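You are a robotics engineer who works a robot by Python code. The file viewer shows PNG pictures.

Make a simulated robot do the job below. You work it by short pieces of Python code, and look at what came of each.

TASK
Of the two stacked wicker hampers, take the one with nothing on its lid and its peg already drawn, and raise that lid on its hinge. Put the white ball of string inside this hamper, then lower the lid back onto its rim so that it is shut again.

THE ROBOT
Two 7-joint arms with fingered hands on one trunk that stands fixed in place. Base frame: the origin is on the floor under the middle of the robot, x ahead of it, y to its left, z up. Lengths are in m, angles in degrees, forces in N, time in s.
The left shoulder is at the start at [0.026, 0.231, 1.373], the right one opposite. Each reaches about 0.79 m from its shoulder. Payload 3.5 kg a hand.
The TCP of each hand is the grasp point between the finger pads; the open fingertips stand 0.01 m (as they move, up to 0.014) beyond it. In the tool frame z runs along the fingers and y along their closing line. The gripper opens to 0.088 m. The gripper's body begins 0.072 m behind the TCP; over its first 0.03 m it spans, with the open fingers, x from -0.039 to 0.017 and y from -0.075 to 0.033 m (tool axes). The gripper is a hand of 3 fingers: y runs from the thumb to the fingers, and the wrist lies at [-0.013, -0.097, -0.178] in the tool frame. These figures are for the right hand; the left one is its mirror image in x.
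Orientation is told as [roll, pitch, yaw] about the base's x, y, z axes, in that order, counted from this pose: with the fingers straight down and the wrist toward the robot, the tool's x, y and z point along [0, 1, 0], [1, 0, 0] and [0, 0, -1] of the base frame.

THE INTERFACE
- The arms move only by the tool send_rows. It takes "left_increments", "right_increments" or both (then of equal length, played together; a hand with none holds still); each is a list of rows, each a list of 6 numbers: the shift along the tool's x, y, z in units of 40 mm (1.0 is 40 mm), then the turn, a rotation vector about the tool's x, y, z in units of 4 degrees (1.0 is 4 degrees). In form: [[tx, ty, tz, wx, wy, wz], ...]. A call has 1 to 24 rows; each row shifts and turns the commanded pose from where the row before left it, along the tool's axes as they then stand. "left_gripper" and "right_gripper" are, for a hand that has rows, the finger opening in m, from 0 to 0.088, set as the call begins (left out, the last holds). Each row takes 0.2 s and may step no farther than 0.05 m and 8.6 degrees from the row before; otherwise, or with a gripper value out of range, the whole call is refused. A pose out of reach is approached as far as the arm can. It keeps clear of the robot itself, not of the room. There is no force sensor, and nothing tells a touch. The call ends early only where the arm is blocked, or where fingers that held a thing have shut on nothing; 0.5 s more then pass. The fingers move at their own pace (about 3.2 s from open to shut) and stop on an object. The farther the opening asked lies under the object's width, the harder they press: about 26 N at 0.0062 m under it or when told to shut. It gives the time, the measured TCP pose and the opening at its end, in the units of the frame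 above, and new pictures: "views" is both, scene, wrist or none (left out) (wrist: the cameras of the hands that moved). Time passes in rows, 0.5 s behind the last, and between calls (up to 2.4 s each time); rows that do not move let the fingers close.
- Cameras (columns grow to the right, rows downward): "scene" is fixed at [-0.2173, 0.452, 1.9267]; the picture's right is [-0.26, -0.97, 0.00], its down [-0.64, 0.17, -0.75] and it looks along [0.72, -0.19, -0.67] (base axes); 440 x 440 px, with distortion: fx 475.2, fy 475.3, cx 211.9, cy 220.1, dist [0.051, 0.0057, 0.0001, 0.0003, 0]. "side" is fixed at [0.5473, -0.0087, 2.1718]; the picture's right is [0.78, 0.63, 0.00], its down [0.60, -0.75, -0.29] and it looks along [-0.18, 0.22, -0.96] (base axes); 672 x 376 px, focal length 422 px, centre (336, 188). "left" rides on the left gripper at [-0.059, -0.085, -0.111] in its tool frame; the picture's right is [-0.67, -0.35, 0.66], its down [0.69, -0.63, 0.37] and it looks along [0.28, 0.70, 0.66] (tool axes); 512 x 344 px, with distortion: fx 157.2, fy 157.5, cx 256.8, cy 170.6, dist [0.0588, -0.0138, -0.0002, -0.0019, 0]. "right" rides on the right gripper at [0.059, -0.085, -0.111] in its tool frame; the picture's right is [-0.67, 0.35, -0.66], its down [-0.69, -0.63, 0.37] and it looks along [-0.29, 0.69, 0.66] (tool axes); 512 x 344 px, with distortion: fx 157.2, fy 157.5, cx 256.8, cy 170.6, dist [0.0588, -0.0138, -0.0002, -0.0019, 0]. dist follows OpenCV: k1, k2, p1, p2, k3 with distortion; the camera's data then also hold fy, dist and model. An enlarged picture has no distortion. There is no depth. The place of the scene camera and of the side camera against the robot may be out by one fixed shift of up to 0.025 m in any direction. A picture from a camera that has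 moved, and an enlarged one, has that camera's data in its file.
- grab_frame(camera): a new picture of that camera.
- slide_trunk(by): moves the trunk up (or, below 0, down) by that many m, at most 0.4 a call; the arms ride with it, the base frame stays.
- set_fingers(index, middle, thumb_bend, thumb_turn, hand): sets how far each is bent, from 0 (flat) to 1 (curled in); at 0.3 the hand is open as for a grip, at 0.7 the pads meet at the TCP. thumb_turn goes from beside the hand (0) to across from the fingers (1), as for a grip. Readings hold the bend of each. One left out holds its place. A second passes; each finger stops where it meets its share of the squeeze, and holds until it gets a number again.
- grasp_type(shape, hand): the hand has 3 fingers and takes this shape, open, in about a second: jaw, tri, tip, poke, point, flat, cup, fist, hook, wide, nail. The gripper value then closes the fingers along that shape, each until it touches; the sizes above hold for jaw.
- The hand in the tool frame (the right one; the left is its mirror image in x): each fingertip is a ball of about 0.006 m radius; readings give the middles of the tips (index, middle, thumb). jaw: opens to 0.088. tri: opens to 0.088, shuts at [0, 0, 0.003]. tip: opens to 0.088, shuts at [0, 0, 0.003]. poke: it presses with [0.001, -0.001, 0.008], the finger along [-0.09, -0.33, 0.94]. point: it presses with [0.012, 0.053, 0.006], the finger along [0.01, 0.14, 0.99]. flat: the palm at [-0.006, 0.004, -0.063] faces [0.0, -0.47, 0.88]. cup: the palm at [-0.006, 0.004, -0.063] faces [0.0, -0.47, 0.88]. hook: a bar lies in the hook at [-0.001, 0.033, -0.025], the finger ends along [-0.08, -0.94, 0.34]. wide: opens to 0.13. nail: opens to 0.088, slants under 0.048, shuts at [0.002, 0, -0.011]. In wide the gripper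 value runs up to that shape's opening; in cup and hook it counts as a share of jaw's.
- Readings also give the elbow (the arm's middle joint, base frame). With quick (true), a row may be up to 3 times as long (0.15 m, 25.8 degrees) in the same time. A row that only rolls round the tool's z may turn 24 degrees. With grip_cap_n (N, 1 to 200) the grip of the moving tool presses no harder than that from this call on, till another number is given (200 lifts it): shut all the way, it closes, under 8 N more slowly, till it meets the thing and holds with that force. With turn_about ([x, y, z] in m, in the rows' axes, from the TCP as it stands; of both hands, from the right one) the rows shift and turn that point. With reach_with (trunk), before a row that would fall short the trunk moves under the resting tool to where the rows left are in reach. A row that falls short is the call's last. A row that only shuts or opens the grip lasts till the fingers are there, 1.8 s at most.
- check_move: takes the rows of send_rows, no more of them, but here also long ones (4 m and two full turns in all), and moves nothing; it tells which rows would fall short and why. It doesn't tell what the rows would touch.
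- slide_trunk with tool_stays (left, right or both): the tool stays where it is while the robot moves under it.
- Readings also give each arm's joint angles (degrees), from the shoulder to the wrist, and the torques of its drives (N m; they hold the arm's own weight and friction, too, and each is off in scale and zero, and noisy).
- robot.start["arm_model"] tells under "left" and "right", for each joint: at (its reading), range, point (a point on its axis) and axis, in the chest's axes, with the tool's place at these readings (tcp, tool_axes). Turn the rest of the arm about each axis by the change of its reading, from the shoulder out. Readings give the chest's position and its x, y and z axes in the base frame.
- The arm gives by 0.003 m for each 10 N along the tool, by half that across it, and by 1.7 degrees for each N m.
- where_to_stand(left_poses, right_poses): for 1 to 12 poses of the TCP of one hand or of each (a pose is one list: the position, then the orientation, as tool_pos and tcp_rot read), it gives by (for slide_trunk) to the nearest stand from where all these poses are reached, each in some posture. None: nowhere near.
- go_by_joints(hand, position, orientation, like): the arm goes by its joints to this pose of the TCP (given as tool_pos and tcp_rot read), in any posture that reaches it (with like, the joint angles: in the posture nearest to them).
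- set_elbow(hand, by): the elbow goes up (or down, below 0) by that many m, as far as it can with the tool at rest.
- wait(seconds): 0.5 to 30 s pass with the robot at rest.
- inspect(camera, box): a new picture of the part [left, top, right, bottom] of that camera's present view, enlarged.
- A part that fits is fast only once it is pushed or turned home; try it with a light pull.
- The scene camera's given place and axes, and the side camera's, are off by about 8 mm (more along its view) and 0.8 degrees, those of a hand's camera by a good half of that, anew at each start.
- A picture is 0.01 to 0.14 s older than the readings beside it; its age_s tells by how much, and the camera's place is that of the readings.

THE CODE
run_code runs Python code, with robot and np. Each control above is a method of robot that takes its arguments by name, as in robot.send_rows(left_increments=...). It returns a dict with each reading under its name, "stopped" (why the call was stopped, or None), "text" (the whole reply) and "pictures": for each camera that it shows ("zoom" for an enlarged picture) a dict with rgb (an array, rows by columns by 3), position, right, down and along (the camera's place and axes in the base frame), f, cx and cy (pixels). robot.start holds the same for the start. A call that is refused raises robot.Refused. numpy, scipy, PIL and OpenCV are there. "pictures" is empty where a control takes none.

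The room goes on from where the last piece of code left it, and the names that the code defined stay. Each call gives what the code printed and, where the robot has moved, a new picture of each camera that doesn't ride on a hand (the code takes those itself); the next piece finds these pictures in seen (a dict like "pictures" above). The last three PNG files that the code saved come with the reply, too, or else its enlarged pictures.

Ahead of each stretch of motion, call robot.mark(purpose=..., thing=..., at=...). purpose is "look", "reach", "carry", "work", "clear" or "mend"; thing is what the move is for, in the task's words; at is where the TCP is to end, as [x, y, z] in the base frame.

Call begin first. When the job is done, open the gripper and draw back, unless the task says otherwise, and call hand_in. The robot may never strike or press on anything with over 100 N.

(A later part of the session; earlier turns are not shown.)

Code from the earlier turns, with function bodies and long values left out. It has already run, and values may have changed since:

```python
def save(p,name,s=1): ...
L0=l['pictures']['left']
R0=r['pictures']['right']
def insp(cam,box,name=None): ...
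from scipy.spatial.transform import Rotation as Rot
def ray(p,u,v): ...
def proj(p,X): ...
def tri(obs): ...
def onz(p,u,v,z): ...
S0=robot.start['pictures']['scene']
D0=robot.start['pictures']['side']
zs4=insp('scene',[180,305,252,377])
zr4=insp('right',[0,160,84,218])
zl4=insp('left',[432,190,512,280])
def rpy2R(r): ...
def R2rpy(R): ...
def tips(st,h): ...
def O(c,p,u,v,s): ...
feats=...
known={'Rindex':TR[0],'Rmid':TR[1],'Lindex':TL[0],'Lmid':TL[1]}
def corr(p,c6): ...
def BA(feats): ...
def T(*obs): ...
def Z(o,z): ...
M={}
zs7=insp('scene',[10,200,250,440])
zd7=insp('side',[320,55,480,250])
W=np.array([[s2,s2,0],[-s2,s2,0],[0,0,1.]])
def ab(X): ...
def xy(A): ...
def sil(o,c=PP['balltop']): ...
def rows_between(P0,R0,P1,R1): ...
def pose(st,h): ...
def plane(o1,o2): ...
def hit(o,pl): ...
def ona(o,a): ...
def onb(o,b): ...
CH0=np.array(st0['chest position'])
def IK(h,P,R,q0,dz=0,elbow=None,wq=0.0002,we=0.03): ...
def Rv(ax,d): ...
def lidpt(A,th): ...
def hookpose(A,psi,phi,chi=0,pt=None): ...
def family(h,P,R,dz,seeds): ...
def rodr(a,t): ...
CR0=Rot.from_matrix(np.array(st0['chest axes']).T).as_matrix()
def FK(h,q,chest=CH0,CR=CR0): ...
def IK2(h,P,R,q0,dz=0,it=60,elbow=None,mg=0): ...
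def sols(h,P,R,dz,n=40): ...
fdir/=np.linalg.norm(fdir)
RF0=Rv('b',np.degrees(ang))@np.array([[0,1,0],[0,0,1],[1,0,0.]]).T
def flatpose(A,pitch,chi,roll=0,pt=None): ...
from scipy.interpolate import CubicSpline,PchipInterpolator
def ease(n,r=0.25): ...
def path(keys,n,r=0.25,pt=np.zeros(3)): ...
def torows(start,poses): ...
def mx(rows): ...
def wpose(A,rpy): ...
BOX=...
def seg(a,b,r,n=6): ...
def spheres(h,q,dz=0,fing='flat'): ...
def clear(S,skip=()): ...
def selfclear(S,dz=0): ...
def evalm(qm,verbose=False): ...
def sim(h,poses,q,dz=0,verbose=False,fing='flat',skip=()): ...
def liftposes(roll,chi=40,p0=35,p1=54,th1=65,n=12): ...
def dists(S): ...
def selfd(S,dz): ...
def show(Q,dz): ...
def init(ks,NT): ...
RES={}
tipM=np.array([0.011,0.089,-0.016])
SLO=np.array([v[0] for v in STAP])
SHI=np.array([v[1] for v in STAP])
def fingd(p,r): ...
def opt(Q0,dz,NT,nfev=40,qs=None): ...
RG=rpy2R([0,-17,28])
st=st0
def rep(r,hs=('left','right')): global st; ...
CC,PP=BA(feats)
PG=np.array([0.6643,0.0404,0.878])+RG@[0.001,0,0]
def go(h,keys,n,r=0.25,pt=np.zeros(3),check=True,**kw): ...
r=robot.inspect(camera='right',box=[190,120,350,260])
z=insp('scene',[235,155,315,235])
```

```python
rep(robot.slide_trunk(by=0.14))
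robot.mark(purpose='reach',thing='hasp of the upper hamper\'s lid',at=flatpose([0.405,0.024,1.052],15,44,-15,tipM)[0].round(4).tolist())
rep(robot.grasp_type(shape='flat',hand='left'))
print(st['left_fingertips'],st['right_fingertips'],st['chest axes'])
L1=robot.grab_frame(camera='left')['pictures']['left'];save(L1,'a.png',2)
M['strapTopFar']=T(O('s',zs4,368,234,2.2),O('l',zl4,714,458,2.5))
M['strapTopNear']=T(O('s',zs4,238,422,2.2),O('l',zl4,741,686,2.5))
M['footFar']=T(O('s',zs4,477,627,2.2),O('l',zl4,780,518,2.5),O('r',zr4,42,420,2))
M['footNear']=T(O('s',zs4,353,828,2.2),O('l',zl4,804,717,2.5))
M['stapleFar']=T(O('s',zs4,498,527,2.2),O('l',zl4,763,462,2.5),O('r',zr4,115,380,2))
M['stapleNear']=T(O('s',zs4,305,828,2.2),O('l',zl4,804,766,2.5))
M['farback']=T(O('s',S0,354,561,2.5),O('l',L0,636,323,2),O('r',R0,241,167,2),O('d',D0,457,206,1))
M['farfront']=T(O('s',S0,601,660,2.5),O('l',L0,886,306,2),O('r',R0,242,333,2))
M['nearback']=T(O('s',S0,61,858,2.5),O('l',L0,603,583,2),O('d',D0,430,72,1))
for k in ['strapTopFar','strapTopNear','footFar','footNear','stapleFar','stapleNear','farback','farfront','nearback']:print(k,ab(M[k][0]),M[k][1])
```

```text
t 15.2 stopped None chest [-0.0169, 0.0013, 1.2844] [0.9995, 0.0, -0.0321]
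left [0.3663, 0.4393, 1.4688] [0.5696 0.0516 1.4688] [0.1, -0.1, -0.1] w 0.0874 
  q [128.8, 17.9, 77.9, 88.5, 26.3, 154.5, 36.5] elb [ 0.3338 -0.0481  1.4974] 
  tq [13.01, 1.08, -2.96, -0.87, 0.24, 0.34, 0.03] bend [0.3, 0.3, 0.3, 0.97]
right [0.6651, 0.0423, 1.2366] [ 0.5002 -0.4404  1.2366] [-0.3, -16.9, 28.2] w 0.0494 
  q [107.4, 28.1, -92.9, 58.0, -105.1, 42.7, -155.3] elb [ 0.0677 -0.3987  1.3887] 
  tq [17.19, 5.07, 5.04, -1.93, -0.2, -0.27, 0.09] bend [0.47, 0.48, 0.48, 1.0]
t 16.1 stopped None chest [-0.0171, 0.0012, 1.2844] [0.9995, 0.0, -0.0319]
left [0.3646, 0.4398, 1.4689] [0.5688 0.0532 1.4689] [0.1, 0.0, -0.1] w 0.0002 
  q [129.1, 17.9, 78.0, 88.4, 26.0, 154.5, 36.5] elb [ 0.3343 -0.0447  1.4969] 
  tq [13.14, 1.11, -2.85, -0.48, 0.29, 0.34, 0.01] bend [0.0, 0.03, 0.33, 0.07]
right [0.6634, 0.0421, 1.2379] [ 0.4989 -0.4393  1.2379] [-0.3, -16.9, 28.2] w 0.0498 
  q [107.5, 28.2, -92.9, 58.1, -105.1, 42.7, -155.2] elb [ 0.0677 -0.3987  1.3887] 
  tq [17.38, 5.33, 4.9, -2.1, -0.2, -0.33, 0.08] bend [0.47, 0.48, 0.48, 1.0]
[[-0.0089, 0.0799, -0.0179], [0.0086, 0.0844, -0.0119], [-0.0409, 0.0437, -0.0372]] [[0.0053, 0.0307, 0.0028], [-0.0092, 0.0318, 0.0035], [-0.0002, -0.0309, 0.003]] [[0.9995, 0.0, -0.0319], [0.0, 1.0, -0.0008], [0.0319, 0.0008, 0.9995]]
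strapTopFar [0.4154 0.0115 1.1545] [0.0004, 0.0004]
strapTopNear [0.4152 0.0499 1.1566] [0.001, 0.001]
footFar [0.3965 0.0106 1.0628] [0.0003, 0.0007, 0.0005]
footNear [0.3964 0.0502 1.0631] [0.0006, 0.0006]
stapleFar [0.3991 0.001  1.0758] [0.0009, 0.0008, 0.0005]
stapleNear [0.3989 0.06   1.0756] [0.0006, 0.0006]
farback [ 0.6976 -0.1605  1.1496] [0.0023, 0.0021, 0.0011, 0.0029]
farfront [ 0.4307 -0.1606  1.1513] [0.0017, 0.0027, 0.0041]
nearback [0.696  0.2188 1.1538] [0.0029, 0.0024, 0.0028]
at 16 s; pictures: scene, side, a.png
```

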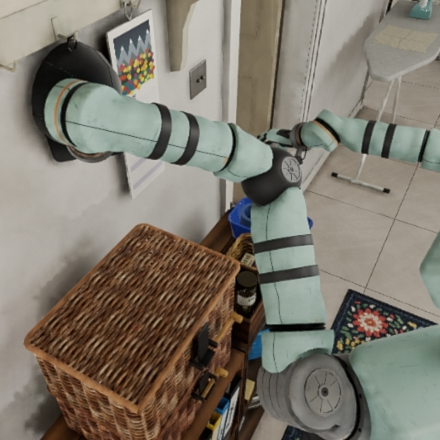

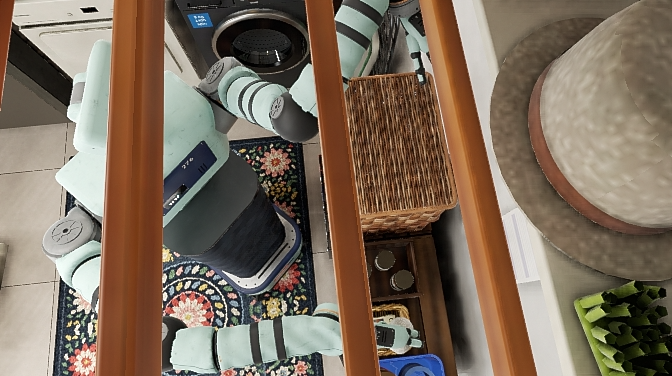

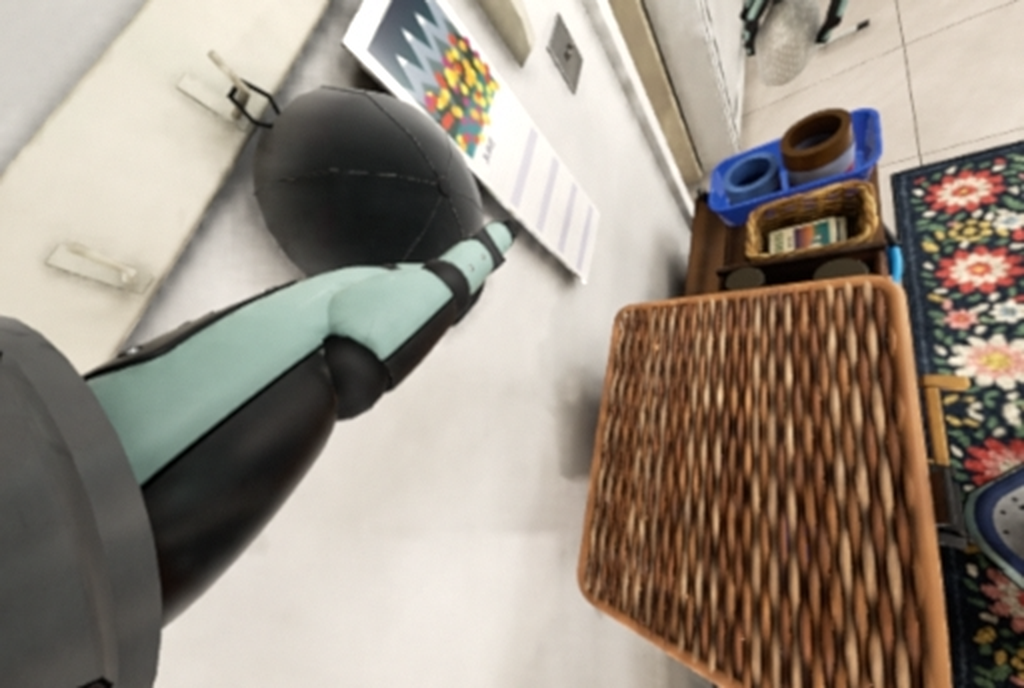

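```python
def setchest(s):
    CH0[:]=s['chest position'];CR0[:]=Rot.from_matrix(np.array(s['chest axes']).T).as_matrix()
setchest(st);qL=np.array(st['left_joint angles']);print(FK('left',qL,CH0)[0]-st['left_tool_pos'])
tipM=np.array([0.0086,0.0844,-0.0119]);tipI=np.array([-0.0089,0.0799,-0.0179]);ftip=(tipM+tipI)/2
HINGE=np.array([0.696,0.030,1.146]);CT=[0.406,0.025,1.052]
SLO[:2,:]+=[0.001,0.002,-0.003];SHI[:2,:]+=[0.001,0.002,-0.003]
c,Q=opt(RES[-0.07],0,9,80,qL);print(c);show(Q,0)
def fp(A,chi,pitch,roll): return flatpose(A,pitch,chi,roll,tipM)
AP=[fp([0.53,0.075,1.365],66,-19,-14),fp([0.42,0.095,1.245],72,2,-14),fp([0.355,0.075,1.135],63,11,-13),fp([0.358,0.058,1.06],52,11,-14),fp([0.38,0.046,1.04],47,13,-14)]
ppA=path([pose(st,'left')]+AP,22,0.2,tipM);rowsA=torows(pose(st,'left'),ppA);print(mx(rowsA))
qa=sim('left',ppA,qL,0,True)[0]
LT=[0,5,11,24,38,52,66]
LOri=PchipInterpolator(LT,np.array([[45,14,-14],[45,14.5,-17],[45,17,-21],[58,25,-26],[69,28,-32],[77,24,-37],[77,23,-44]]))
def lp(th,H=None,ct=None):
    H=HINGE if H is None else H;ct=CT if ct is None else ct
    return fp(H+Rv('b',th)@(np.array(ct)-H),*LOri(np.clip(th,0,66)))
ppL=[lp(t) for t in np.linspace(0,66,23)]
print();sim('left',ppL,qa,0,True,None)
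print([fingd(*p).min().round(4) for p in ppA[-6:]+ppL[:8]])
print(robot.check_move(left_increments=torows(pose(st,'left'),ppA[1::2]+ppL[::2]))['text'])
```

```text
.37] el [0.35 0.12 1.57] 0.143
[155.  61. 103. 135.  25. 123. -20.] tip [0.46 0.1  1.28] chi,pitch,roll [ 70.  -3. -16.] wr [0.39 0.33 1.3 ] el [0.37 0.19 1.55] 0.083
[157.  78. 102. 137.  25. 115. -32.] tip [0.42 0.1  1.24] chi,pitch,roll [ 71.   3. -15.] wr [0.35 0.33 1.23] el [0.39 0.26 1.5 ] 0.045
[158.  97. 102. 137.  26. 107. -43.] tip [0.37 0.09 1.19] chi,pitch,roll [ 70.   9. -14.] wr [0.3  0.32 1.15] el [0.4  0.33 1.43] 0.052
[157. 118. 104. 133.  34.  98. -52.] tip [0.35 0.07 1.12] chi,pitch,roll [ 63.  11. -14.] wr [0.25 0.29 1.08] el [0.38 0.37 1.32] 0.082
[159. 137. 108. 125.  47.  92. -58.] tip [0.36 0.04 1.05] chi,pitch,roll [ 52.  10. -15.] wr [0.23 0.24 1.01] el [0.34 0.38 1.23] 0.072
[161. 143. 114. 124.  53.  92. -60.] tip [0.4  0.02 1.05] chi,pitch,roll [ 45.  14. -16.] wr [0.24 0.2  1.  ] el [0.34 0.38 1.2 ] 0.039
[160. 139. 113. 131.  54.  93. -62.] tip [0.39 0.02 1.08] chi,pitch,roll [ 44.  13. -19.] wr [0.23 0.2  1.03] el [0.34 0.38 1.22] 0.039
[159. 137. 113. 135.  50.  95. -61.] tip [0.38 0.02 1.11] chi,pitch,roll [ 44.  16. -23.] wr [0.23 0.2  1.05] el [0.35 0.38 1.23] 0.043
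[160. 124. 117. 137.  38.  97. -47.] tip [0.38 0.03 1.18] chi,pitch,roll [ 57.  26. -24.] wr [0.28 0.22 1.08] el [0.38 0.37 1.29] 0.053
[160. 108. 124. 139.  32. 105. -33.] tip [0.4  0.03 1.25] chi,pitch,roll [ 67.  32. -27.] wr [0.34 0.22 1.12] el [0.4  0.35 1.37] 0.025
[160.  72. 121. 137.  25. 124. -18.] tip [0.44 0.03 1.32] chi,pitch,roll [ 80.  20. -25.] wr [0.41 0.26 1.24] el [0.38 0.24 1.52] 0.037
[160.  63. 124. 132.  25. 139. -12.] tip [0.48 0.03 1.38] chi,pitch,roll [ 78.  24. -30.] wr [0.45 0.25 1.28] el [0.37 0.2  1.55] 0.072
(np.float64(0.0375), np.float64(5.4))
[129.  18.  79.  88.  26. 154.  36.] 0.0 tcp [0.57 0.06 1.47] wr [0.51 0.14 1.64] elb [ 0.34 -0.05  1.5 ] (0.007, 'wshelf', 12) 0.036
[131.  18.  80.  92.  26. 153.  34.] 0.0 tcp [0.56 0.06 1.46] wr [0.5  0.15 1.63] elb [ 0.33 -0.04  1.5 ] (0.015, 'wshelf', 12) 0.034
[133.  19.  83.  97.  25. 152.  30.] 0.0 tcp [0.55 0.07 1.44] wr [0.5  0.17 1.61] elb [ 0.33 -0.04  1.51] (0.032, 'wshelf', 12) 0.03
[136.  20.  87. 103.  25. 149.  25.] 0.0 tcp [0.54 0.09 1.42] wr [0.49 0.2  1.58] elb [ 0.32 -0.03  1.52] (0.059, 'wshelf', 12) 0.027
[140.  23.  91. 110.  24. 146.  18.] 0.0 tcp [0.52 0.11 1.4 ] wr [0.48 0.23 1.55] elb [ 0.32 -0.01  1.54] (0.095, 'wshelf', 12) 0.026
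[143.  27.  94. 116.  24. 143.  12.] 0.0 tcp [0.51 0.12 1.37] wr [0.46 0.26 1.51] elb [0.32 0.01 1.55] (0.134, 'wshelf', 12) 0.029
[146.  31.  96. 121.  23. 139.   6.] 0.0 tcp [0.49 0.13 1.34] wr [0.45 0.28 1.47] elb [0.32 0.04 1.56] (0.175, 'wshelf', 12) 0.037
[149.  36.  98. 127.  23. 136.  -1.] 0.0 tcp [0.47 0.13 1.31] wr [0.43 0.29 1.43] elb [0.33 0.07 1.57] (0.187, 'hamper', 23) 0.049
[152.  43.  99. 131.  23. 132.  -8.] 0.0 tcp [0.45 0.14 1.28] wr [0.42 0.31 1.39] elb [0.34 0.1  1.57] (0.16, 'hamper', 15) 0.067
[154.  51. 100. 134.  23. 128. -15.] 0.0 tcp [0.43 0.14 1.26] wr [0.4  0.32 1.35] elb [0.35 0.14 1.57] (0.125, 'hamper', 15) 0.089
[156.  59. 100. 137.  22. 124. -22.] 0.0 tcp [0.41 0.14 1.23] wr [0.38 0.33 1.3 ] elb [0.36 0.19 1.56] (0.092, 'hamper', 15) 0.113
[157.  69. 100. 138.  22. 119. -29.] 0.0 tcp [0.39 0.14 1.2 ] wr [0.36 0.33 1.26] elb [0.38 0.23 1.53] (0.065, 'hamper', 15) 0.136
[157.  78. 100. 139.  23. 115. -36.] 0.0 tcp [0.37 0.14 1.17] wr [0.34 0.33 1.22] elb [0.39 0.27 1.5 ] (0.05, 'hamper', 15) 0.157
[157.  89. 100. 140.  25. 110. -43.] 0.0 tcp [0.35 0.13 1.14] wr [0.31 0.32 1.19] elb [0.39 0.3  1.46] (0.053, 'hamper', 23) 0.168
[157. 100. 101. 139.  27. 106. -49.] 0.0 tcp [0.33 0.12 1.11] wr [0.28 0.31 1.15] elb [0.39 0.34 1.41] (0.048, 'strap', 23) 0.14
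[156. 111. 102. 137.  30. 102. -54.] 0.0 tcp [0.32 0.11 1.08] wr [0.26 0.3  1.11] elb [0.39 0.36 1.36] (0.05, 'strap', 23) 0.115
[157. 120. 103. 133.  34.  99. -56.] 0.0 tcp [0.31 0.1  1.05] wr [0.24 0.29 1.08] elb [0.37 0.38 1.32] (0.047, 'hasp', 23) 0.098
[158. 129. 104. 129.  39.  97. -59.] 0.0 tcp [0.31 0.09 1.01] wr [0.23 0.27 1.04] elb [0.36 0.38 1.27] (0.029, 'hasp', 23) 0.077
[158. 136. 105. 126.  42.  97. -61.] 0.0 tcp [0.31 0.08 0.99] wr [0.21 0.25 1.02] elb [0.35 0.39 1.24] (0.026, 'hasp', 23) 0.058
[160. 140. 106. 124.  45.  97. -62.] 0.0 tcp [0.32 0.07 0.98] wr [0.21 0.24 1.01] elb [0.34 0.38 1.22] (0.017, 'hasp', 23) 0.05
[161. 142. 107. 122.  46.  97. -62.] 0.0 tcp [0.33 0.06 0.97] wr [0.22 0.23 0.99] elb [0.34 0.38 1.21] (0.01, 'hasp', 23) 0.048
[161. 142. 107. 122.  47.  97. -62.] 0.0 tcp [0.33 0.06 0.97] wr [0.22 0.23 0.99] elb [0.34 0.38 1.21] (0.008, 'hasp', 23) 0.047

[165. 142. 110. 124.  54.  95. -64.] 0.0 tcp [0.36 0.04 0.98] wr [0.24 0.2  1.  ] elb [0.35 0.37 1.2 ] (0.039, 'hasp', 18) 0.044
[164. 140. 110. 127.  53.  95. -64.] 0.0 tcp [0.36 0.04 1.  ] wr [0.24 0.2  1.01] elb [0.35 0.37 1.21] (0.038, 'hasp', 18) 0.04
[164. 139. 110. 130.  52.  96. -64.] 0.0 tcp [0.35 0.03 1.01] wr [0.23 0.2  1.03] elb [0.35 0.37 1.22] (0.039, 'hasp', 18) 0.037
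[163. 137. 110. 133.  51.  97. -63.] 0.0 tcp [0.35 0.03 1.03] wr [0.23 0.2  1.04] elb [0.35 0.38 1.23] (0.041, 'hasp', 18) 0.035
[163. 136. 110. 135.  49.  98. -62.] 0.0 tcp [0.34 0.03 1.04] wr [0.23 0.2  1.05] elb [0.35 0.38 1.23] (0.043, 'hasp', 18) 0.034
[163. 134. 110. 136.  46.  98. -60.] 0.0 tcp [0.34 0.03 1.06] wr [0.24 0.2  1.05] elb [0.36 0.38 1.25] (0.044, 'hasp', 18) 0.039
[164. 130. 110. 136.  44.  98. -55.] 0.0 tcp [0.34 0.03 1.07] wr [0.25 0.21 1.06] elb [0.37 0.37 1.26] (0.046, 'hasp', 18) 0.051
[165. 126. 110. 137.  41.  98. -50.] 0.0 tcp [0.35 0.03 1.09] wr [0.27 0.21 1.07] elb [0.38 0.37 1.28] (0.05, 'hasp', 18) 0.064
[166. 122. 110. 137.  39.  98. -45.] 0.0 tcp [0.35 0.03 1.11] wr [0.28 0.22 1.08] elb [0.38 0.37 1.3 ] (0.053, 'strap', 18) 0.076
[167. 118. 111. 138.  37.  99. -41.] 0.0 tcp [0.35 0.03 1.12] wr [0.29 0.22 1.09] elb [0.39 0.36 1.32] (0.047, 'hamper', 18) 0.086
[168. 114. 111. 139.  36. 100. -36.] 0.0 tcp [0.35 0.03 1.14] wr [0.3  0.23 1.1 ] elb [0.39 0.36 1.34] (0.042, 'hamper', 18) 0.096
[169. 110. 112. 140.  34. 101. -32.] 0.0 tcp [0.35 0.03 1.15] wr [0.32 0.23 1.12] elb [0.39 0.35 1.36] (0.04, 'hamper', 18) 0.107
[169. 106. 113. 140.  33. 102. -28.] 0.0 tcp [0.36 0.03 1.17] wr [0.33 0.23 1.13] elb [0.4  0.35 1.39] (0.031, 'hamper', 15) 0.118
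[169. 101. 115. 140.  32. 104. -23.] 0.0 tcp [0.36 0.04 1.19] wr [0.34 0.23 1.14] elb [0.39 0.34 1.41] (0.021, 'hamper', 15) 0.129
[169.  96. 116. 141.  31. 106. -19.] 0.0 tcp [0.37 0.04 1.2 ] wr [0.36 0.24 1.16] elb [0.39 0.33 1.43] (0.016, 'hamper', 15) 0.142
[169.  91. 117. 140.  30. 109. -14.] 0.0 tcp [0.37 0.04 1.22] wr [0.37 0.24 1.18] elb [0.39 0.31 1.46] (0.007, 'hamper', 12) 0.156
[169.  85. 118. 140.  29. 112. -10.] 0.0 tcp [0.38 0.04 1.23] wr [0.39 0.24 1.2 ] elb [0.38 0.3  1.48] (0.008, 'hamper', 12) 0.168
[169.  81. 118. 139.  28. 115.  -6.] 0.0 tcp [0.39 0.05 1.25] wr [0.4  0.25 1.22] elb [0.38 0.28 1.5 ] (0.016, 'hamper', 12) 0.16
[169.  77. 119. 138.  28. 118.  -3.] 0.0 tcp [0.4  0.05 1.26] wr [0.41 0.25 1.23] elb [0.37 0.27 1.51] (0.026, 'hamper', 12) 0.152
[169.  74. 120. 137.  28. 121.  -0.] 0.0 tcp [0.41 0.05 1.28] wr [0.42 0.25 1.24] elb [0.36 0.26 1.53] (0.038, 'hamper', 12) 0.145
[169.  71. 120. 136.  28. 124.   3.] 0.0 tcp [0.41 0.05 1.29] wr [0.43 0.25 1.26] elb [0.36 0.25 1.54] (0.05, 'hamper', 12) 0.139
[169.  69. 121. 134.  29. 126.   7.] 0.0 tcp [0.42 0.05 1.3 ] wr [0.44 0.25 1.27] elb [0.35 0.24 1.54] (0.062, 'hamper', 12) 0.133
[169.  67. 122. 132.  29. 129.  10.] 0.0 tcp [0.43 0.05 1.31] wr [0.45 0.25 1.28] elb [0.35 0.24 1.55] (0.072, 'hamper', 12) 0.129
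[np.float64(0.0529), np.float64(0.0355), np.float64(0.0332), np.float64(0.0281), np.float64(0.0249), np.float64(0.0248), np.float64(0.0119), np.float64(0.0103), np.float64(0.0128), np.float64(0.0194), np.float64(0.0252), np.float64(0.0264), np.float64(0.0269), np.float64(0.0302)]
every row is in reach
left fingertips at the last pose, as now bent (base frame): [[0.312, 0.361, 1.382], [0.33, 0.364, 1.373], [0.26, 0.359, 1.381]]
at 16 s; pictures: scene, side
```

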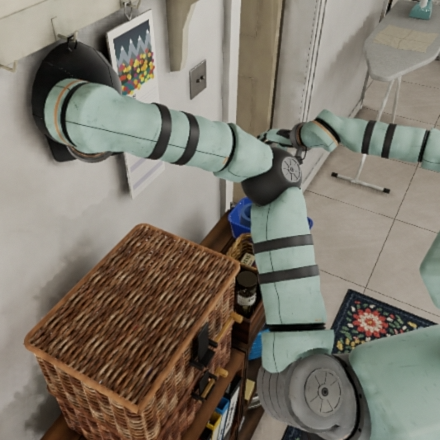

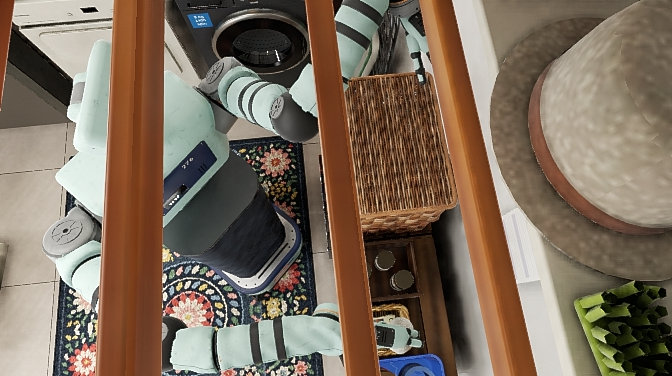

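```python
AP=[fp([0.53,0.075,1.365],66,-19,-14),fp([0.42,0.095,1.245],72,2,-14),fp([0.357,0.075,1.135],63,11,-13),fp([0.360,0.058,1.066],53,11,-13),fp([0.382,0.044,1.046],48,11.5,-12),fp([0.405,0.027,1.044],46,12.5,-12)]
ppA=path([pose(st,'left')]+AP,24,0.25,tipM);rowsA=torows(pose(st,'left'),ppA);print(mx(rowsA))
print(sim('left',ppA,qL,0,False,None));print([float(fingd(*p).min().round(4)) for p in ppA[-10:]])
t=robot.check_move(left_increments=rowsA)['text'];print(t)
assert t.startswith('every row')
robot.mark(purpose='reach',thing='lid of the upper hamper, by its hasp',at=AP[-1][0].round(4).tolist())
rep(robot.send_rows(left_increments=rowsA,views='wrist'))
print('tips',tips(st,'left')@W.T)
save(st['pictures']['left'],'a.png',2);L2=st['pictures']['left']
zs10=insp('scene',[170,305,262,397]);save(zs10,'b.png',2.2)
```

```text
(np.float64(0.0384), np.float64(5.2))
(array([164.5976, 141.5638, 109.7534, 123.2741,  54.5543,  93.4816, -64.1996]), np.float64(0.0001), (0.006, 'wshelf', 12), 459, np.float64(4.4))
[0.0586, 0.057, 0.061, 0.0405, 0.0316, 0.0243, 0.0196, 0.0197, 0.0154, 0.013]
every row is in reach
left fingertips at the last pose, as now bent (base frame): [[0.257, 0.286, 1.048], [0.266, 0.304, 1.045], [0.217, 0.254, 1.038]]
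t 22.0 stopped None chest [-0.0186, 0.0027, 1.2838] [0.9995, -0.0001, -0.0302]
left [0.2241, 0.2822, 0.9729] [0.358  0.0411 0.9729] [-19.5, -51.6, 12.0] w 0.0002 
  q [158.1, 143.8, 116.8, 123.0, 53.9, 88.5, -61.6] elb [0.3282 0.3827 1.2029] 
  tq [-0.02, -5.25, 1.49, 3.91, -0.25, 0.18, 0.01] bend [0.01, 0.0, 0.7, 0.0]
right [0.6634, 0.0427, 1.2381] [ 0.4993 -0.4389  1.2381] [0.1, -16.6, 28.0] w 0.0485 
  q [107.2, 27.9, -92.5, 57.1, -104.0, 43.1, -156.8] elb [ 0.0666 -0.4005  1.3866] 
  tq [16.39, 4.53, 5.11, -2.41, -0.11, -0.3, 0.05] bend [0.47, 0.47, 0.48, 1.0]
left joints allow a turn about the tool's z of [160.0, -20.0]
tips [[0.3838 0.0201 1.0457]
 [0.4035 0.0276 1.0503]
 [0.3407 0.0307 1.0415]]
at 22 s; pictures: scene, side, a.png, b.png
```

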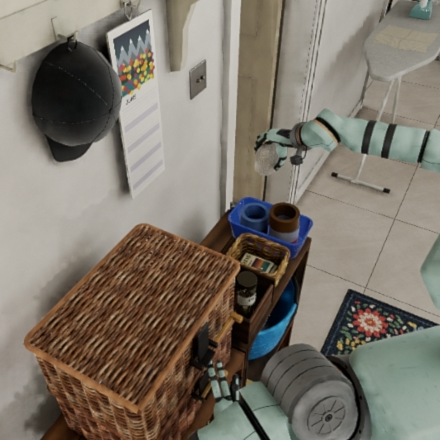

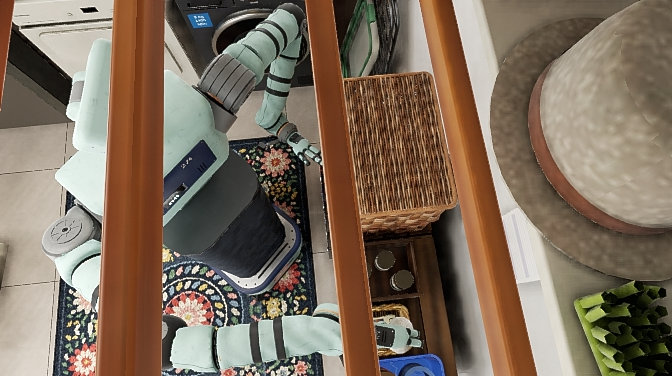

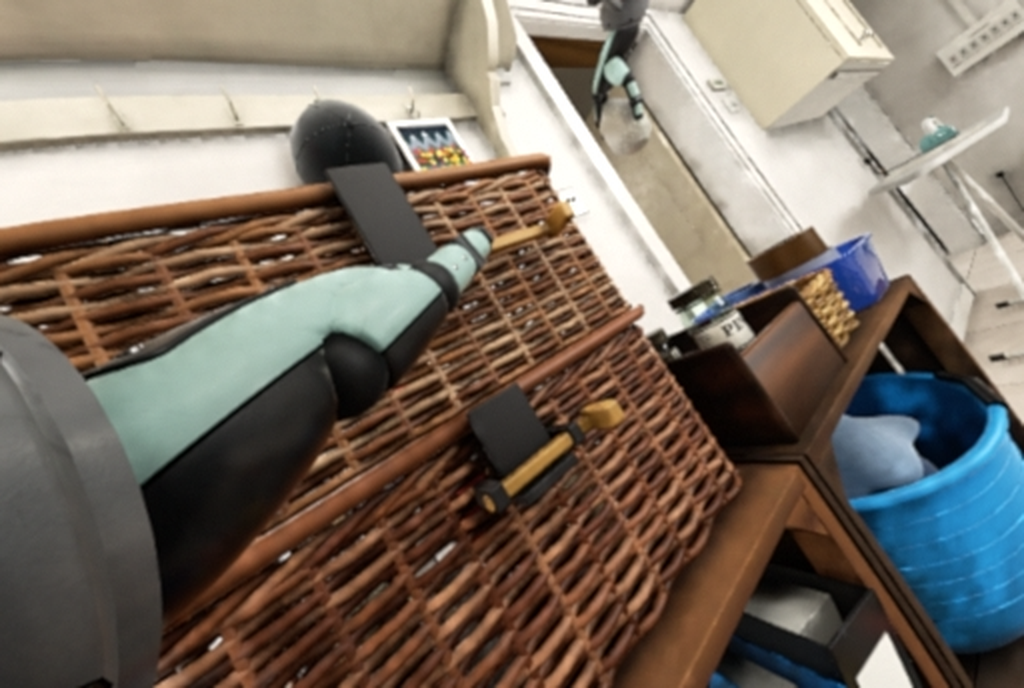

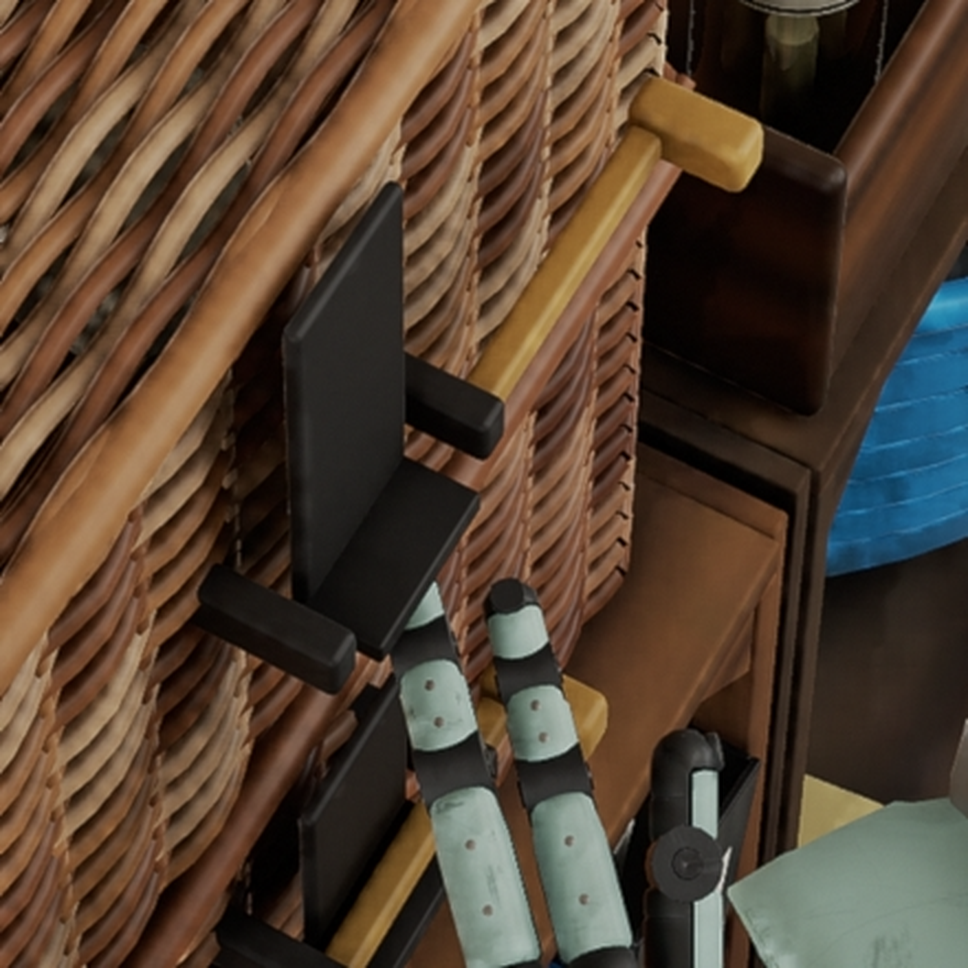

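```python
print(st['left_fingertips']);TLn=tips(st,'left')
print([proj(corr(zs10,CC['s']),t)*2.2 for t in TLn])
zl10=insp('left',[140,60,320,180]);save(zl10,'a.png',2.2)
zl11=insp('left',[205,175,335,265]);save(zl11,'b.png',2)
for k in ['strapTopFar','strapTopNear']:print(proj(corr(zl10,CC['l']),M[k][0])*2.2)
print(proj(corr(zl10,CC['l']),PP['peghead'])*2.2)
```

```text
[[-0.0098, 0.0776, -0.017], [0.0086, 0.0889, -0.0162], [-0.0336, 0.0483, -0.0407]]
[array([509.5756, 604.8997]), array([404.2947, 578.5025]), array([676.9497, 757.0055])]
[308.3877 145.4837]
[118.1461 162.5319]
[850.6051 309.8309]
at 22 s; pictures: a.png, b.png
```

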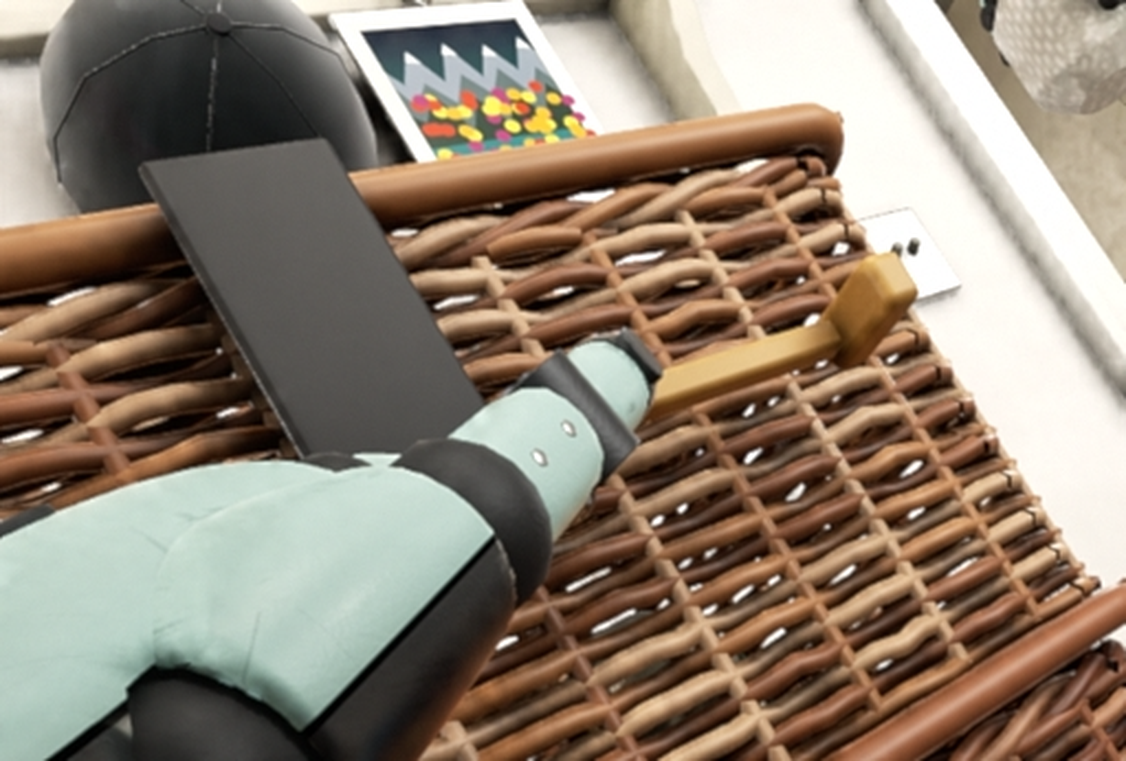

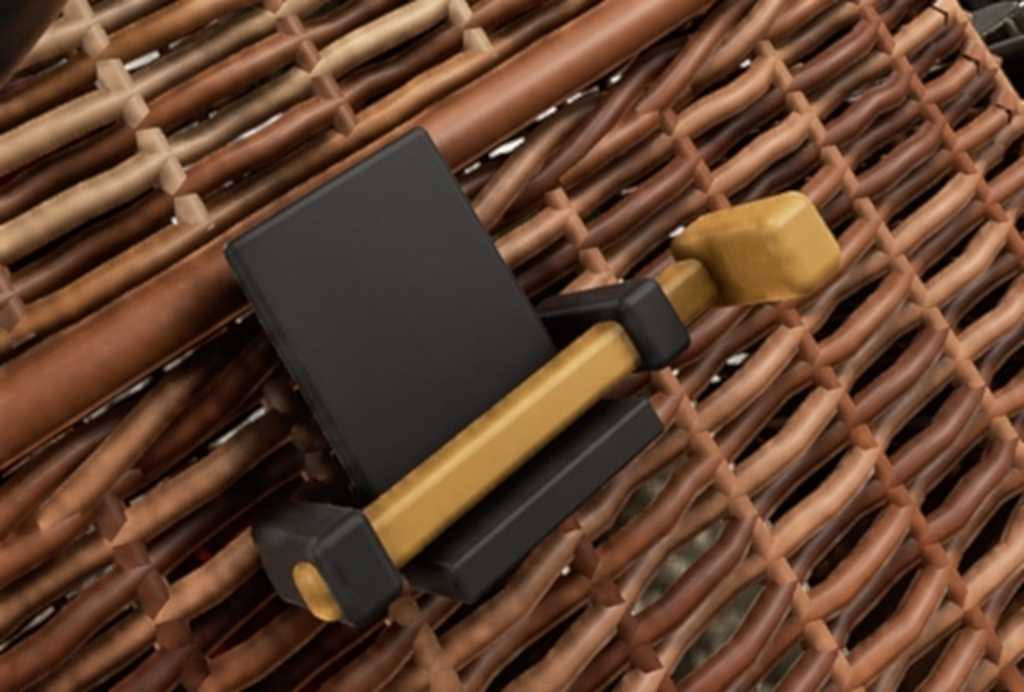

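```python
feats['Lindex2']=[O('s',zs10,513,608,2.2)];known['Lindex2']=TLn[0]
feats['Lthumb2']=[O('s',zs10,682,760,2.2)];known['Lthumb2']=TLn[2]
feats['stFar']=[O('s',zs4,368,234,2.2),O('l',zl4,714,458,2.5),O('l',zl10,323,141,2.2)]
feats['stNear']=[O('s',zs4,238,422,2.2),O('l',zl4,741,686,2.5),O('l',zl10,143,165,2.2)]
feats['peghead']+=[O('l',zl10,868,309,2.2)]
feats['capbtn']+=[O('l',zl10,218,22,2.2)]
feats['peg2']=[O('s',zs4,560,895,2.2),O('r',zr4,487,560,2),O('l',zl11,752,250,2)]
feats['st2Far']=[O('s',zs4,372,860,2.2),O('r',zr4,202,434,2),O('l',zl11,419,128,2)]
feats['swBR']+=[O('l',zl10,961,286,2.2)];feats['switch']+=[O('l',zl10,912,207,2.2)]
CC,PP=BA(feats)
for k in ['stFar','stNear','peghead','st2Far','Lindex2']:print(k,ab(PP[k]))
M['footFar']=T(O('s',zs4,477,627,2.2),O('l',zl4,780,518,2.5),O('r',zr4,42,420,2))
M['footNear']=T(O('s',zs4,353,828,2.2),O('l',zl4,804,717,2.5))
M['stapleFar']=T(O('s',zs4,498,527,2.2),O('l',zl4,763,462,2.5),O('r',zr4,115,380,2))
M['stapleNear']=T(O('s',zs4,305,828,2.2),O('l',zl4,804,766,2.5))
for k in ['footFar','footNear','stapleFar','stapleNear']:print(k,ab(M[k][0]),M[k][1])
print('lower foot toe top/bottom',ona(O('l',zl11,650,397,2),0.396),ona(O('l',zl11,664,428,2),0.396),ona(O('l',zl11,455,566,2),0.396),ona(O('l',zl11,472,603,2),0.396))
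print('rim tube top/bottom',ona(O('l',zl10,360,173,2.2),0.43),ona(O('l',zl10,388,228,2.2),0.43))
print('back edge',[ab(Z(O('d',zd7,*q,2.5),1.147)) for q in [(1003,130),(1105,640)]],[ab(Z(O('s',zs7,*q,2.5),1.15)) for q in [(120,580),(540,148)]])
```

```text
balltop [0.6687 0.0403 0.9176] [np.float64(0.8), np.float64(0.7), np.float64(0.8), np.float64(0.6), np.float64(0.3), np.float64(0.4)]
jarA [0.6291 0.1909 0.9287] [np.float64(1.1), np.float64(1.8), np.float64(0.4), np.float64(0.8), np.float64(1.3)]
jarB [0.5203 0.1295 0.9664] [np.float64(0.1), np.float64(0.6), np.float64(0.9)]
bluetape [ 0.8294 -0.0038  0.9055] [np.float64(0.8), np.float64(0.9), np.float64(3.3)]
rugc [ 1.0824 -0.6628  0.0057] [np.float64(0.9), np.float64(1.1), np.float64(2.1)]
flower1 [ 0.6504 -0.4486  0.006 ] [np.float64(0.0), np.float64(0.0)]
calBL [0.6974 0.3892 1.1527] [np.float64(1.2), np.float64(0.8), np.float64(1.1)]
calBR [0.8012 0.2838 1.156 ] [np.float64(0.6), np.float64(1.1), np.float64(0.9), np.float64(0.2)]
switch [1.0187 0.1078 1.3521] [np.float64(0.6), np.float64(1.6), np.float64(1.3), np.float64(0.9), np.float64(0.8), np.float64(2.5)]
foot1 [ 2.4279 -1.4628  0.011 ] [np.float64(1.2), np.float64(0.9)]
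foot2 [ 1.7242 -1.2484  0.026 ] [np.float64(0.3), np.float64(0.2)]
screw1 [0.1915 0.0898 0.2473] [np.float64(0.3), np.float64(0.2)]
screw2 [0.182  0.1261 0.2488] [np.float64(0.3), np.float64(0.2)]
screw3 [0.1536 0.154  0.2484] [np.float64(0.1), np.float64(0.0)]
peghead [0.3406 0.2202 1.0687] [np.float64(0.8), np.float64(0.8), np.float64(1.1), np.float64(0.6)]
Rindex [0.3922 0.0195 1.5279] [np.float64(0.6), np.float64(0.3)]
Rmid [0.3928 0.0052 1.5274] [np.float64(0.3), np.float64(0.3)]
Lindex [0.4137 0.4338 1.5272] [np.float64(0.2)]
Lmid [0.4143 0.4482 1.526 ] [np.float64(0.3), np.float64(0.1)]
swBL [0.9594 0.1694 1.2668] [np.float64(1.1), np.float64(1.2), np.float64(1.9), np.float64(1.7), np.float64(1.1)]
swBR [1.0182 0.1079 1.2667] [np.float64(1.6), np.float64(1.2), np.float64(0.9), np.float64(0.7), np.float64(0.8), np.float64(0.7)]
packetFR [ 0.6645 -0.0145  0.8317] [np.float64(1.1), np.float64(0.2), np.float64(0.2)]
packetFL [0.6166 0.0324 0.8243] [np.float64(0.9), np.float64(0.6), np.float64(0.6)]
capbtn [0.5597 0.4103 1.4854] [np.float64(0.6), np.float64(0.2), np.float64(0.1)]
caphook [0.5967 0.4461 1.6215] [np.float64(0.4), np.float64(0.1)]
Lindex2 [0.2571 0.285  1.0458] [np.float64(0.6)]
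Lthumb2 [0.2191 0.2619 1.0417] [np.float64(0.8)]
stFar [0.2864 0.3005 1.1544] [np.float64(0.3), np.float64(0.2), np.float64(0.2)]
stNear [0.2595 0.3274 1.1546] [np.float64(0.6), np.float64(1.0), np.float64(0.4)]
peg2 [0.2973 0.2642 0.9331] [np.float64(0.5), np.float64(0.4), np.float64(0.2)]
st2Far [0.2882 0.3002 0.9783] [np.float64(1.2), np.float64(0.4), np.float64(0.2)]
s [ 20.1  10.4 -27.9] [-0.91  0.21  0.05]
d [-14.4  -5.8   3.3] [-0.08  0.29 -0.36]
l [1.5 0.1 7.9] [-0.39 -0.27 -0.35]
r [1.7 1.1 1.1] [ 0.14 -0.61 -0.31]
stFar [0.4151 0.01   1.1544]
stNear [0.415  0.048  1.1546]
peghead [ 0.3966 -0.0851  1.0687]
st2Far [0.416  0.0085 0.9783]
Lindex2 [0.3834 0.0197 1.0458]
footFar [0.3967 0.0082 1.0606] [0.0005, 0.0013, 0.0011]
footNear [0.3961 0.0486 1.0625] [0.0002, 0.0002]
stapleFar [ 0.3993 -0.0015  1.0736] [0.0003, 0.0011, 0.001]
stapleNear [0.3987 0.0584 1.075 ] [0.0001, 0.0001]
lower foot toe top/bottom [0.396  0.0078 0.9262] [0.396  0.0084 0.9213] [0.396  0.0473 0.9261] [0.396  0.0478 0.9209]
rim tube top/bottom [ 0.43   -0.0018  1.1579] [ 0.43   -0.0007  1.1418]
back edge [array([0.7051, 0.1932, 1.147 ]), array([ 0.7067, -0.1119,  1.147 ])] [array([0.7027, 0.1802, 1.15  ]), array([ 0.7079, -0.122 ,  1.15  ])]
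at 22 s; pictures: none, as the robot has not moved
```

```python
setchest(st);qL=np.array(st['left_joint angles'])
tipM=np.array([0.0086,0.0887,-0.0162]);tipI=np.array([-0.0095,0.0785,-0.0175]);ftip=(tipM+tipI)/2
HINGE=np.array([0.701,0.029,1.146]);SLO[:2,:]+=[0,-0.0018,-0.001];SHI[:2,:]+=[0,-0.0018,-0.001]
BOX['hamper']=([0.425,-0.168,0.8],[0.70,0.220,1.146])
Pc,Rc=pose(st,'left');e0=Rot.from_matrix(W@Rc@RF0.T).as_euler('ZYX',degrees=True)*[-1,-1,1];c0=ab(Pc+Rc@tipM);print(e0,c0)
LT=[0,5,11,24,38,52,66]
LOri=PchipInterpolator(LT,np.array([e0,[47,13.5,-14],[48,15,-18],[60,20,-28],[71,19,-40],[77,17,-52],[75,17,-64]]))
LCt=PchipInterpolator([0,11,24,66],np.array([c0,[0.405,0.0275,1.0505],[0.408,0.029,1.0505],[0.409,0.029,1.0505]]))
def lp(th):
    t=np.clip(th,0,66);return fp(HINGE+Rv('b',th)@(LCt(t)-HINGE),*LOri(t))
ths=np.linspace(0,66,23);ppL=[lp(t) for t in ths]
sim('left',ppL,qL,0,True,None)
print('staple',[float(fingd(*lp(t)).min().round(4)) for t in range(0,14)])
print('f.n',[round(float((W@p[1]@fdir)@Rv('b',t)[:,2]),2) for t,p in zip(ths,ppL)])
print('index rel',[(Rv('b',t).T@W@p[1]@(tipI-tipM)*1000).round(0).tolist() for t,p in list(zip(ths,ppL))[::3]])
print(robot.check_move(left_increments=torows(pose(st,'left'),ppL[1:]))['text'])
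```

```text
[ 45.8359  12.416  -12.2577] [0.4034 0.0277 1.0501]
[158. 143. 117. 124.  55.  88. -62.] 0.0 tcp [0.36 0.04 0.97] wr [0.24 0.2  1.  ] elb [0.33 0.38 1.2 ] (0.045, 'hasp', 18) 0.046
[157. 141. 117. 127.  53.  89. -62.] 0.0 tcp [0.35 0.04 0.99] wr [0.24 0.2  1.01] elb [0.33 0.39 1.21] (0.041, 'hasp', 18) 0.045
[157. 139. 117. 130.  52.  89. -62.] 0.0 tcp [0.35 0.04 1.  ] wr [0.24 0.21 1.02] elb [0.34 0.39 1.22] (0.041, 'hasp', 18) 0.044
[156. 137. 117. 133.  51.  90. -61.] 0.0 tcp [0.35 0.04 1.02] wr [0.24 0.21 1.04] elb [0.34 0.39 1.23] (0.042, 'hasp', 18) 0.043
[156. 135. 117. 135.  50.  91. -59.] 0.0 tcp [0.34 0.04 1.04] wr [0.24 0.21 1.05] elb [0.35 0.39 1.25] (0.043, 'hasp', 18) 0.044
[156. 131. 117. 137.  48.  91. -55.] 0.0 tcp [0.34 0.04 1.05] wr [0.24 0.21 1.06] elb [0.36 0.39 1.26] (0.044, 'hasp', 18) 0.05
[157. 127. 117. 137.  45.  92. -50.] 0.0 tcp [0.34 0.04 1.07] wr [0.26 0.22 1.07] elb [0.37 0.38 1.28] (0.046, 'hasp', 18) 0.061
[158. 123. 117. 138.  43.  93. -44.] 0.0 tcp [0.34 0.04 1.09] wr [0.27 0.23 1.08] elb [0.38 0.38 1.3 ] (0.051, 'hasp', 18) 0.074
[158. 118. 117. 139.  40.  93. -38.] 0.0 tcp [0.34 0.04 1.1 ] wr [0.28 0.23 1.09] elb [0.38 0.37 1.32] (0.054, 'hamper', 18) 0.086
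[159. 113. 117. 141.  39.  95. -33.] 0.0 tcp [0.34 0.04 1.12] wr [0.29 0.24 1.11] elb [0.39 0.36 1.35] (0.05, 'hamper', 18) 0.097
[159. 107. 117. 142.  37.  97. -28.] 0.0 tcp [0.34 0.04 1.14] wr [0.31 0.24 1.13] elb [0.4  0.35 1.38] (0.049, 'hamper', 18) 0.109
[160. 102. 117. 143.  35.  99. -22.] 0.0 tcp [0.35 0.04 1.16] wr [0.32 0.25 1.14] elb [0.4  0.34 1.4 ] (0.043, 'hamper', 15) 0.121
[166.  97. 113. 143.  34. 100. -15.] 0.0 tcp [0.35 0.05 1.18] wr [0.33 0.25 1.16] elb [0.39 0.33 1.43] (0.038, 'hamper', 15) 0.133
[169.  92. 111. 143.  32. 102.  -9.] 0.0 tcp [0.35 0.05 1.19] wr [0.34 0.25 1.17] elb [0.39 0.32 1.45] (0.036, 'hamper', 15) 0.145
[169.  87. 112. 143.  30. 105.  -3.] 0.0 tcp [0.36 0.05 1.21] wr [0.36 0.25 1.19] elb [0.38 0.31 1.47] (0.036, 'hamper', 12) 0.157
[169.  82. 113. 142.  29. 109.   2.] 0.0 tcp [0.36 0.05 1.23] wr [0.37 0.26 1.21] elb [0.38 0.29 1.49] (0.038, 'hamper', 12) 0.164
[169.  78. 114. 141.  27. 112.   7.] 0.0 tcp [0.37 0.06 1.24] wr [0.38 0.26 1.22] elb [0.37 0.28 1.51] (0.045, 'hamper', 12) 0.155
[169.  74. 115. 140.  25. 116.  11.] 0.0 tcp [0.37 0.06 1.26] wr [0.39 0.26 1.24] elb [0.36 0.27 1.52] (0.054, 'hamper', 12) 0.147
[169.  71. 116. 139.  25. 120.  14.] 0.0 tcp [0.38 0.06 1.28] wr [0.4  0.26 1.25] elb [0.36 0.25 1.54] (0.063, 'hamper', 12) 0.14
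[169.  68. 117. 138.  24. 124.  18.] 0.0 tcp [0.39 0.06 1.29] wr [0.41 0.26 1.26] elb [0.35 0.24 1.55] (0.074, 'hamper', 12) 0.133
[169.  66. 117. 137.  24. 127.  21.] 0.0 tcp [0.4  0.06 1.31] wr [0.42 0.26 1.28] elb [0.35 0.24 1.55] (0.084, 'hamper', 12) 0.127
[169.  63. 118. 136.  24. 130.  25.] 0.0 tcp [0.41 0.06 1.32] wr [0.43 0.26 1.29] elb [0.34 0.23 1.56] (0.095, 'hamper', 12) 0.121
[169.  61. 118. 134.  25. 133.  29.] 0.0 tcp [0.42 0.06 1.34] wr [0.44 0.26 1.3 ] elb [0.34 0.22 1.57] (0.106, 'hamper', 12) 0.116
staple [0.0142, 0.0111, 0.0091, 0.0087, 0.0093, 0.0099, 0.0106, 0.0125, 0.0153, 0.0186, 0.0224, 0.0258, 0.0262, 0.0265]
f.n [0.22, 0.26, 0.31, 0.35, 0.39, 0.44, 0.47, 0.5, 0.5, 0.5, 0.49, 0.48, 0.46, 0.44, 0.42, 0.39, 0.37, 0.35, 0.35, 0.34, 0.34, 0.34, 0.35]
index rel [[-19.0, -7.0, -3.0], [-19.0, -7.0, -5.0], [-19.0, -4.0, -7.0], [-19.0, -0.0, -8.0], [-18.0, 4.0, -9.0], [-18.0, 6.0, -9.0], [-17.0, 8.0, -9.0], [-16.0, 8.0, -10.0]]
every row is in reach
left fingertips at the last pose, as now bent (base frame): [[0.311, 0.363, 1.385], [0.329, 0.369, 1.375], [0.268, 0.374, 1.394]]
at 22 s; pictures: scene, side
```

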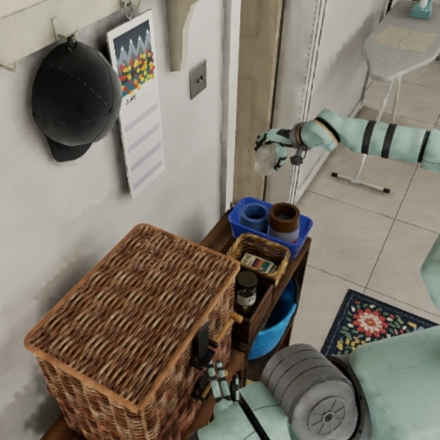

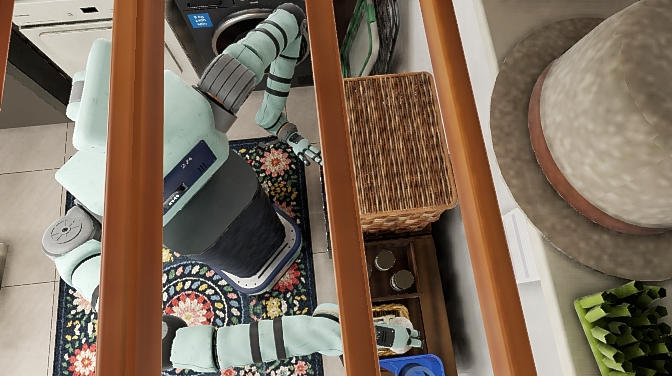

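```python
LOri=PchipInterpolator(LT,np.array([e0,[47,13.5,-14],[48,16,-19],[61,22.5,-31],[74,23,-45],[79,18.5,-57],[76,17,-69]]))
ppL=[lp(t) for t in ths];print(sim('left',ppL,qL,0,False,None))
robot.mark(purpose='work',thing='lid of the upper hamper',at=lp(66)[0].round(4).tolist())
tt=24*ease(9,0.35);print(tt)
rows=torows(pose(st,'left'),[lp(t) for t in tt]);print(mx(rows))
t=robot.check_move(left_increments=rows)['text'];assert t.startswith('every row'),t
rep(robot.send_rows(left_increments=rows,views='wrist'))
print('tips',tips(st,'left')@W.T,st['left_fingertips'],'want',ab(lp(24)[0]+lp(24)[1]@tipM))
save(st['pictures']['left'],'a.png',2);L3=st['pictures']['left']
u,v=proj(corr(S0,CC['s']),tips(st,'left')[1]);zs11=insp('scene',[int(u-55),int(v-60),int(u+35),int(v+30)]);save(zs11,'b.png',2.2)
```

```text
(array([168.8596,  61.8477, 118.571 , 133.5419,  22.4899, 135.1873,  32.5179]), np.float64(0.0001), (0.018, 'hamper', 12), 303, np.float64(1.0))
[ 0.6512  2.6048  5.8608  9.9487 14.0513 18.1392 21.3952 23.3488 24.    ]
(np.float64(0.0232), np.float64(7.1))
t 24.3 stopped None chest [-0.0197, 0.0019, 1.2844] [0.9996, 0.0, -0.0296]
left [0.2162, 0.2657, 1.1041] [0.3408 0.035  1.1041] [-53.6, -53.6, 18.7] w 0.0002 
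  q [156.9, 121.2, 119.2, 136.4, 37.2, 93.0, -33.9] elb [0.3768 0.372  1.3083] 
  tq [0.85, -6.09, 1.75, 3.6, -0.3, 0.43, -0.04] bend [0.01, 0.0, 0.7, 0.0]
right [0.6635, 0.0427, 1.2381] [ 0.4994 -0.439   1.2381] [0.1, -16.6, 28.0] w 0.0485 
  q [107.1, 27.9, -92.6, 57.2, -104.2, 42.9, -156.5] elb [ 0.0684 -0.3956  1.3894] 
  tq [17.11, 4.83, 4.92, -2.41, -0.08, -0.31, 0.07] bend [0.47, 0.47, 0.48, 1.0]
left joints allow a turn about the tool's z of [150.0, -20.0]
tips [[0.3734 0.0283 1.1786]
 [0.3941 0.0289 1.1773]
 [0.3352 0.0521 1.1734]] [[-0.0097, 0.0791, -0.0177], [0.0086, 0.0889, -0.0162], [-0.0336, 0.0483, -0.0407]] want [0.3945 0.029  1.1779]
at 24 s; pictures: scene, side, a.png, b.png
```

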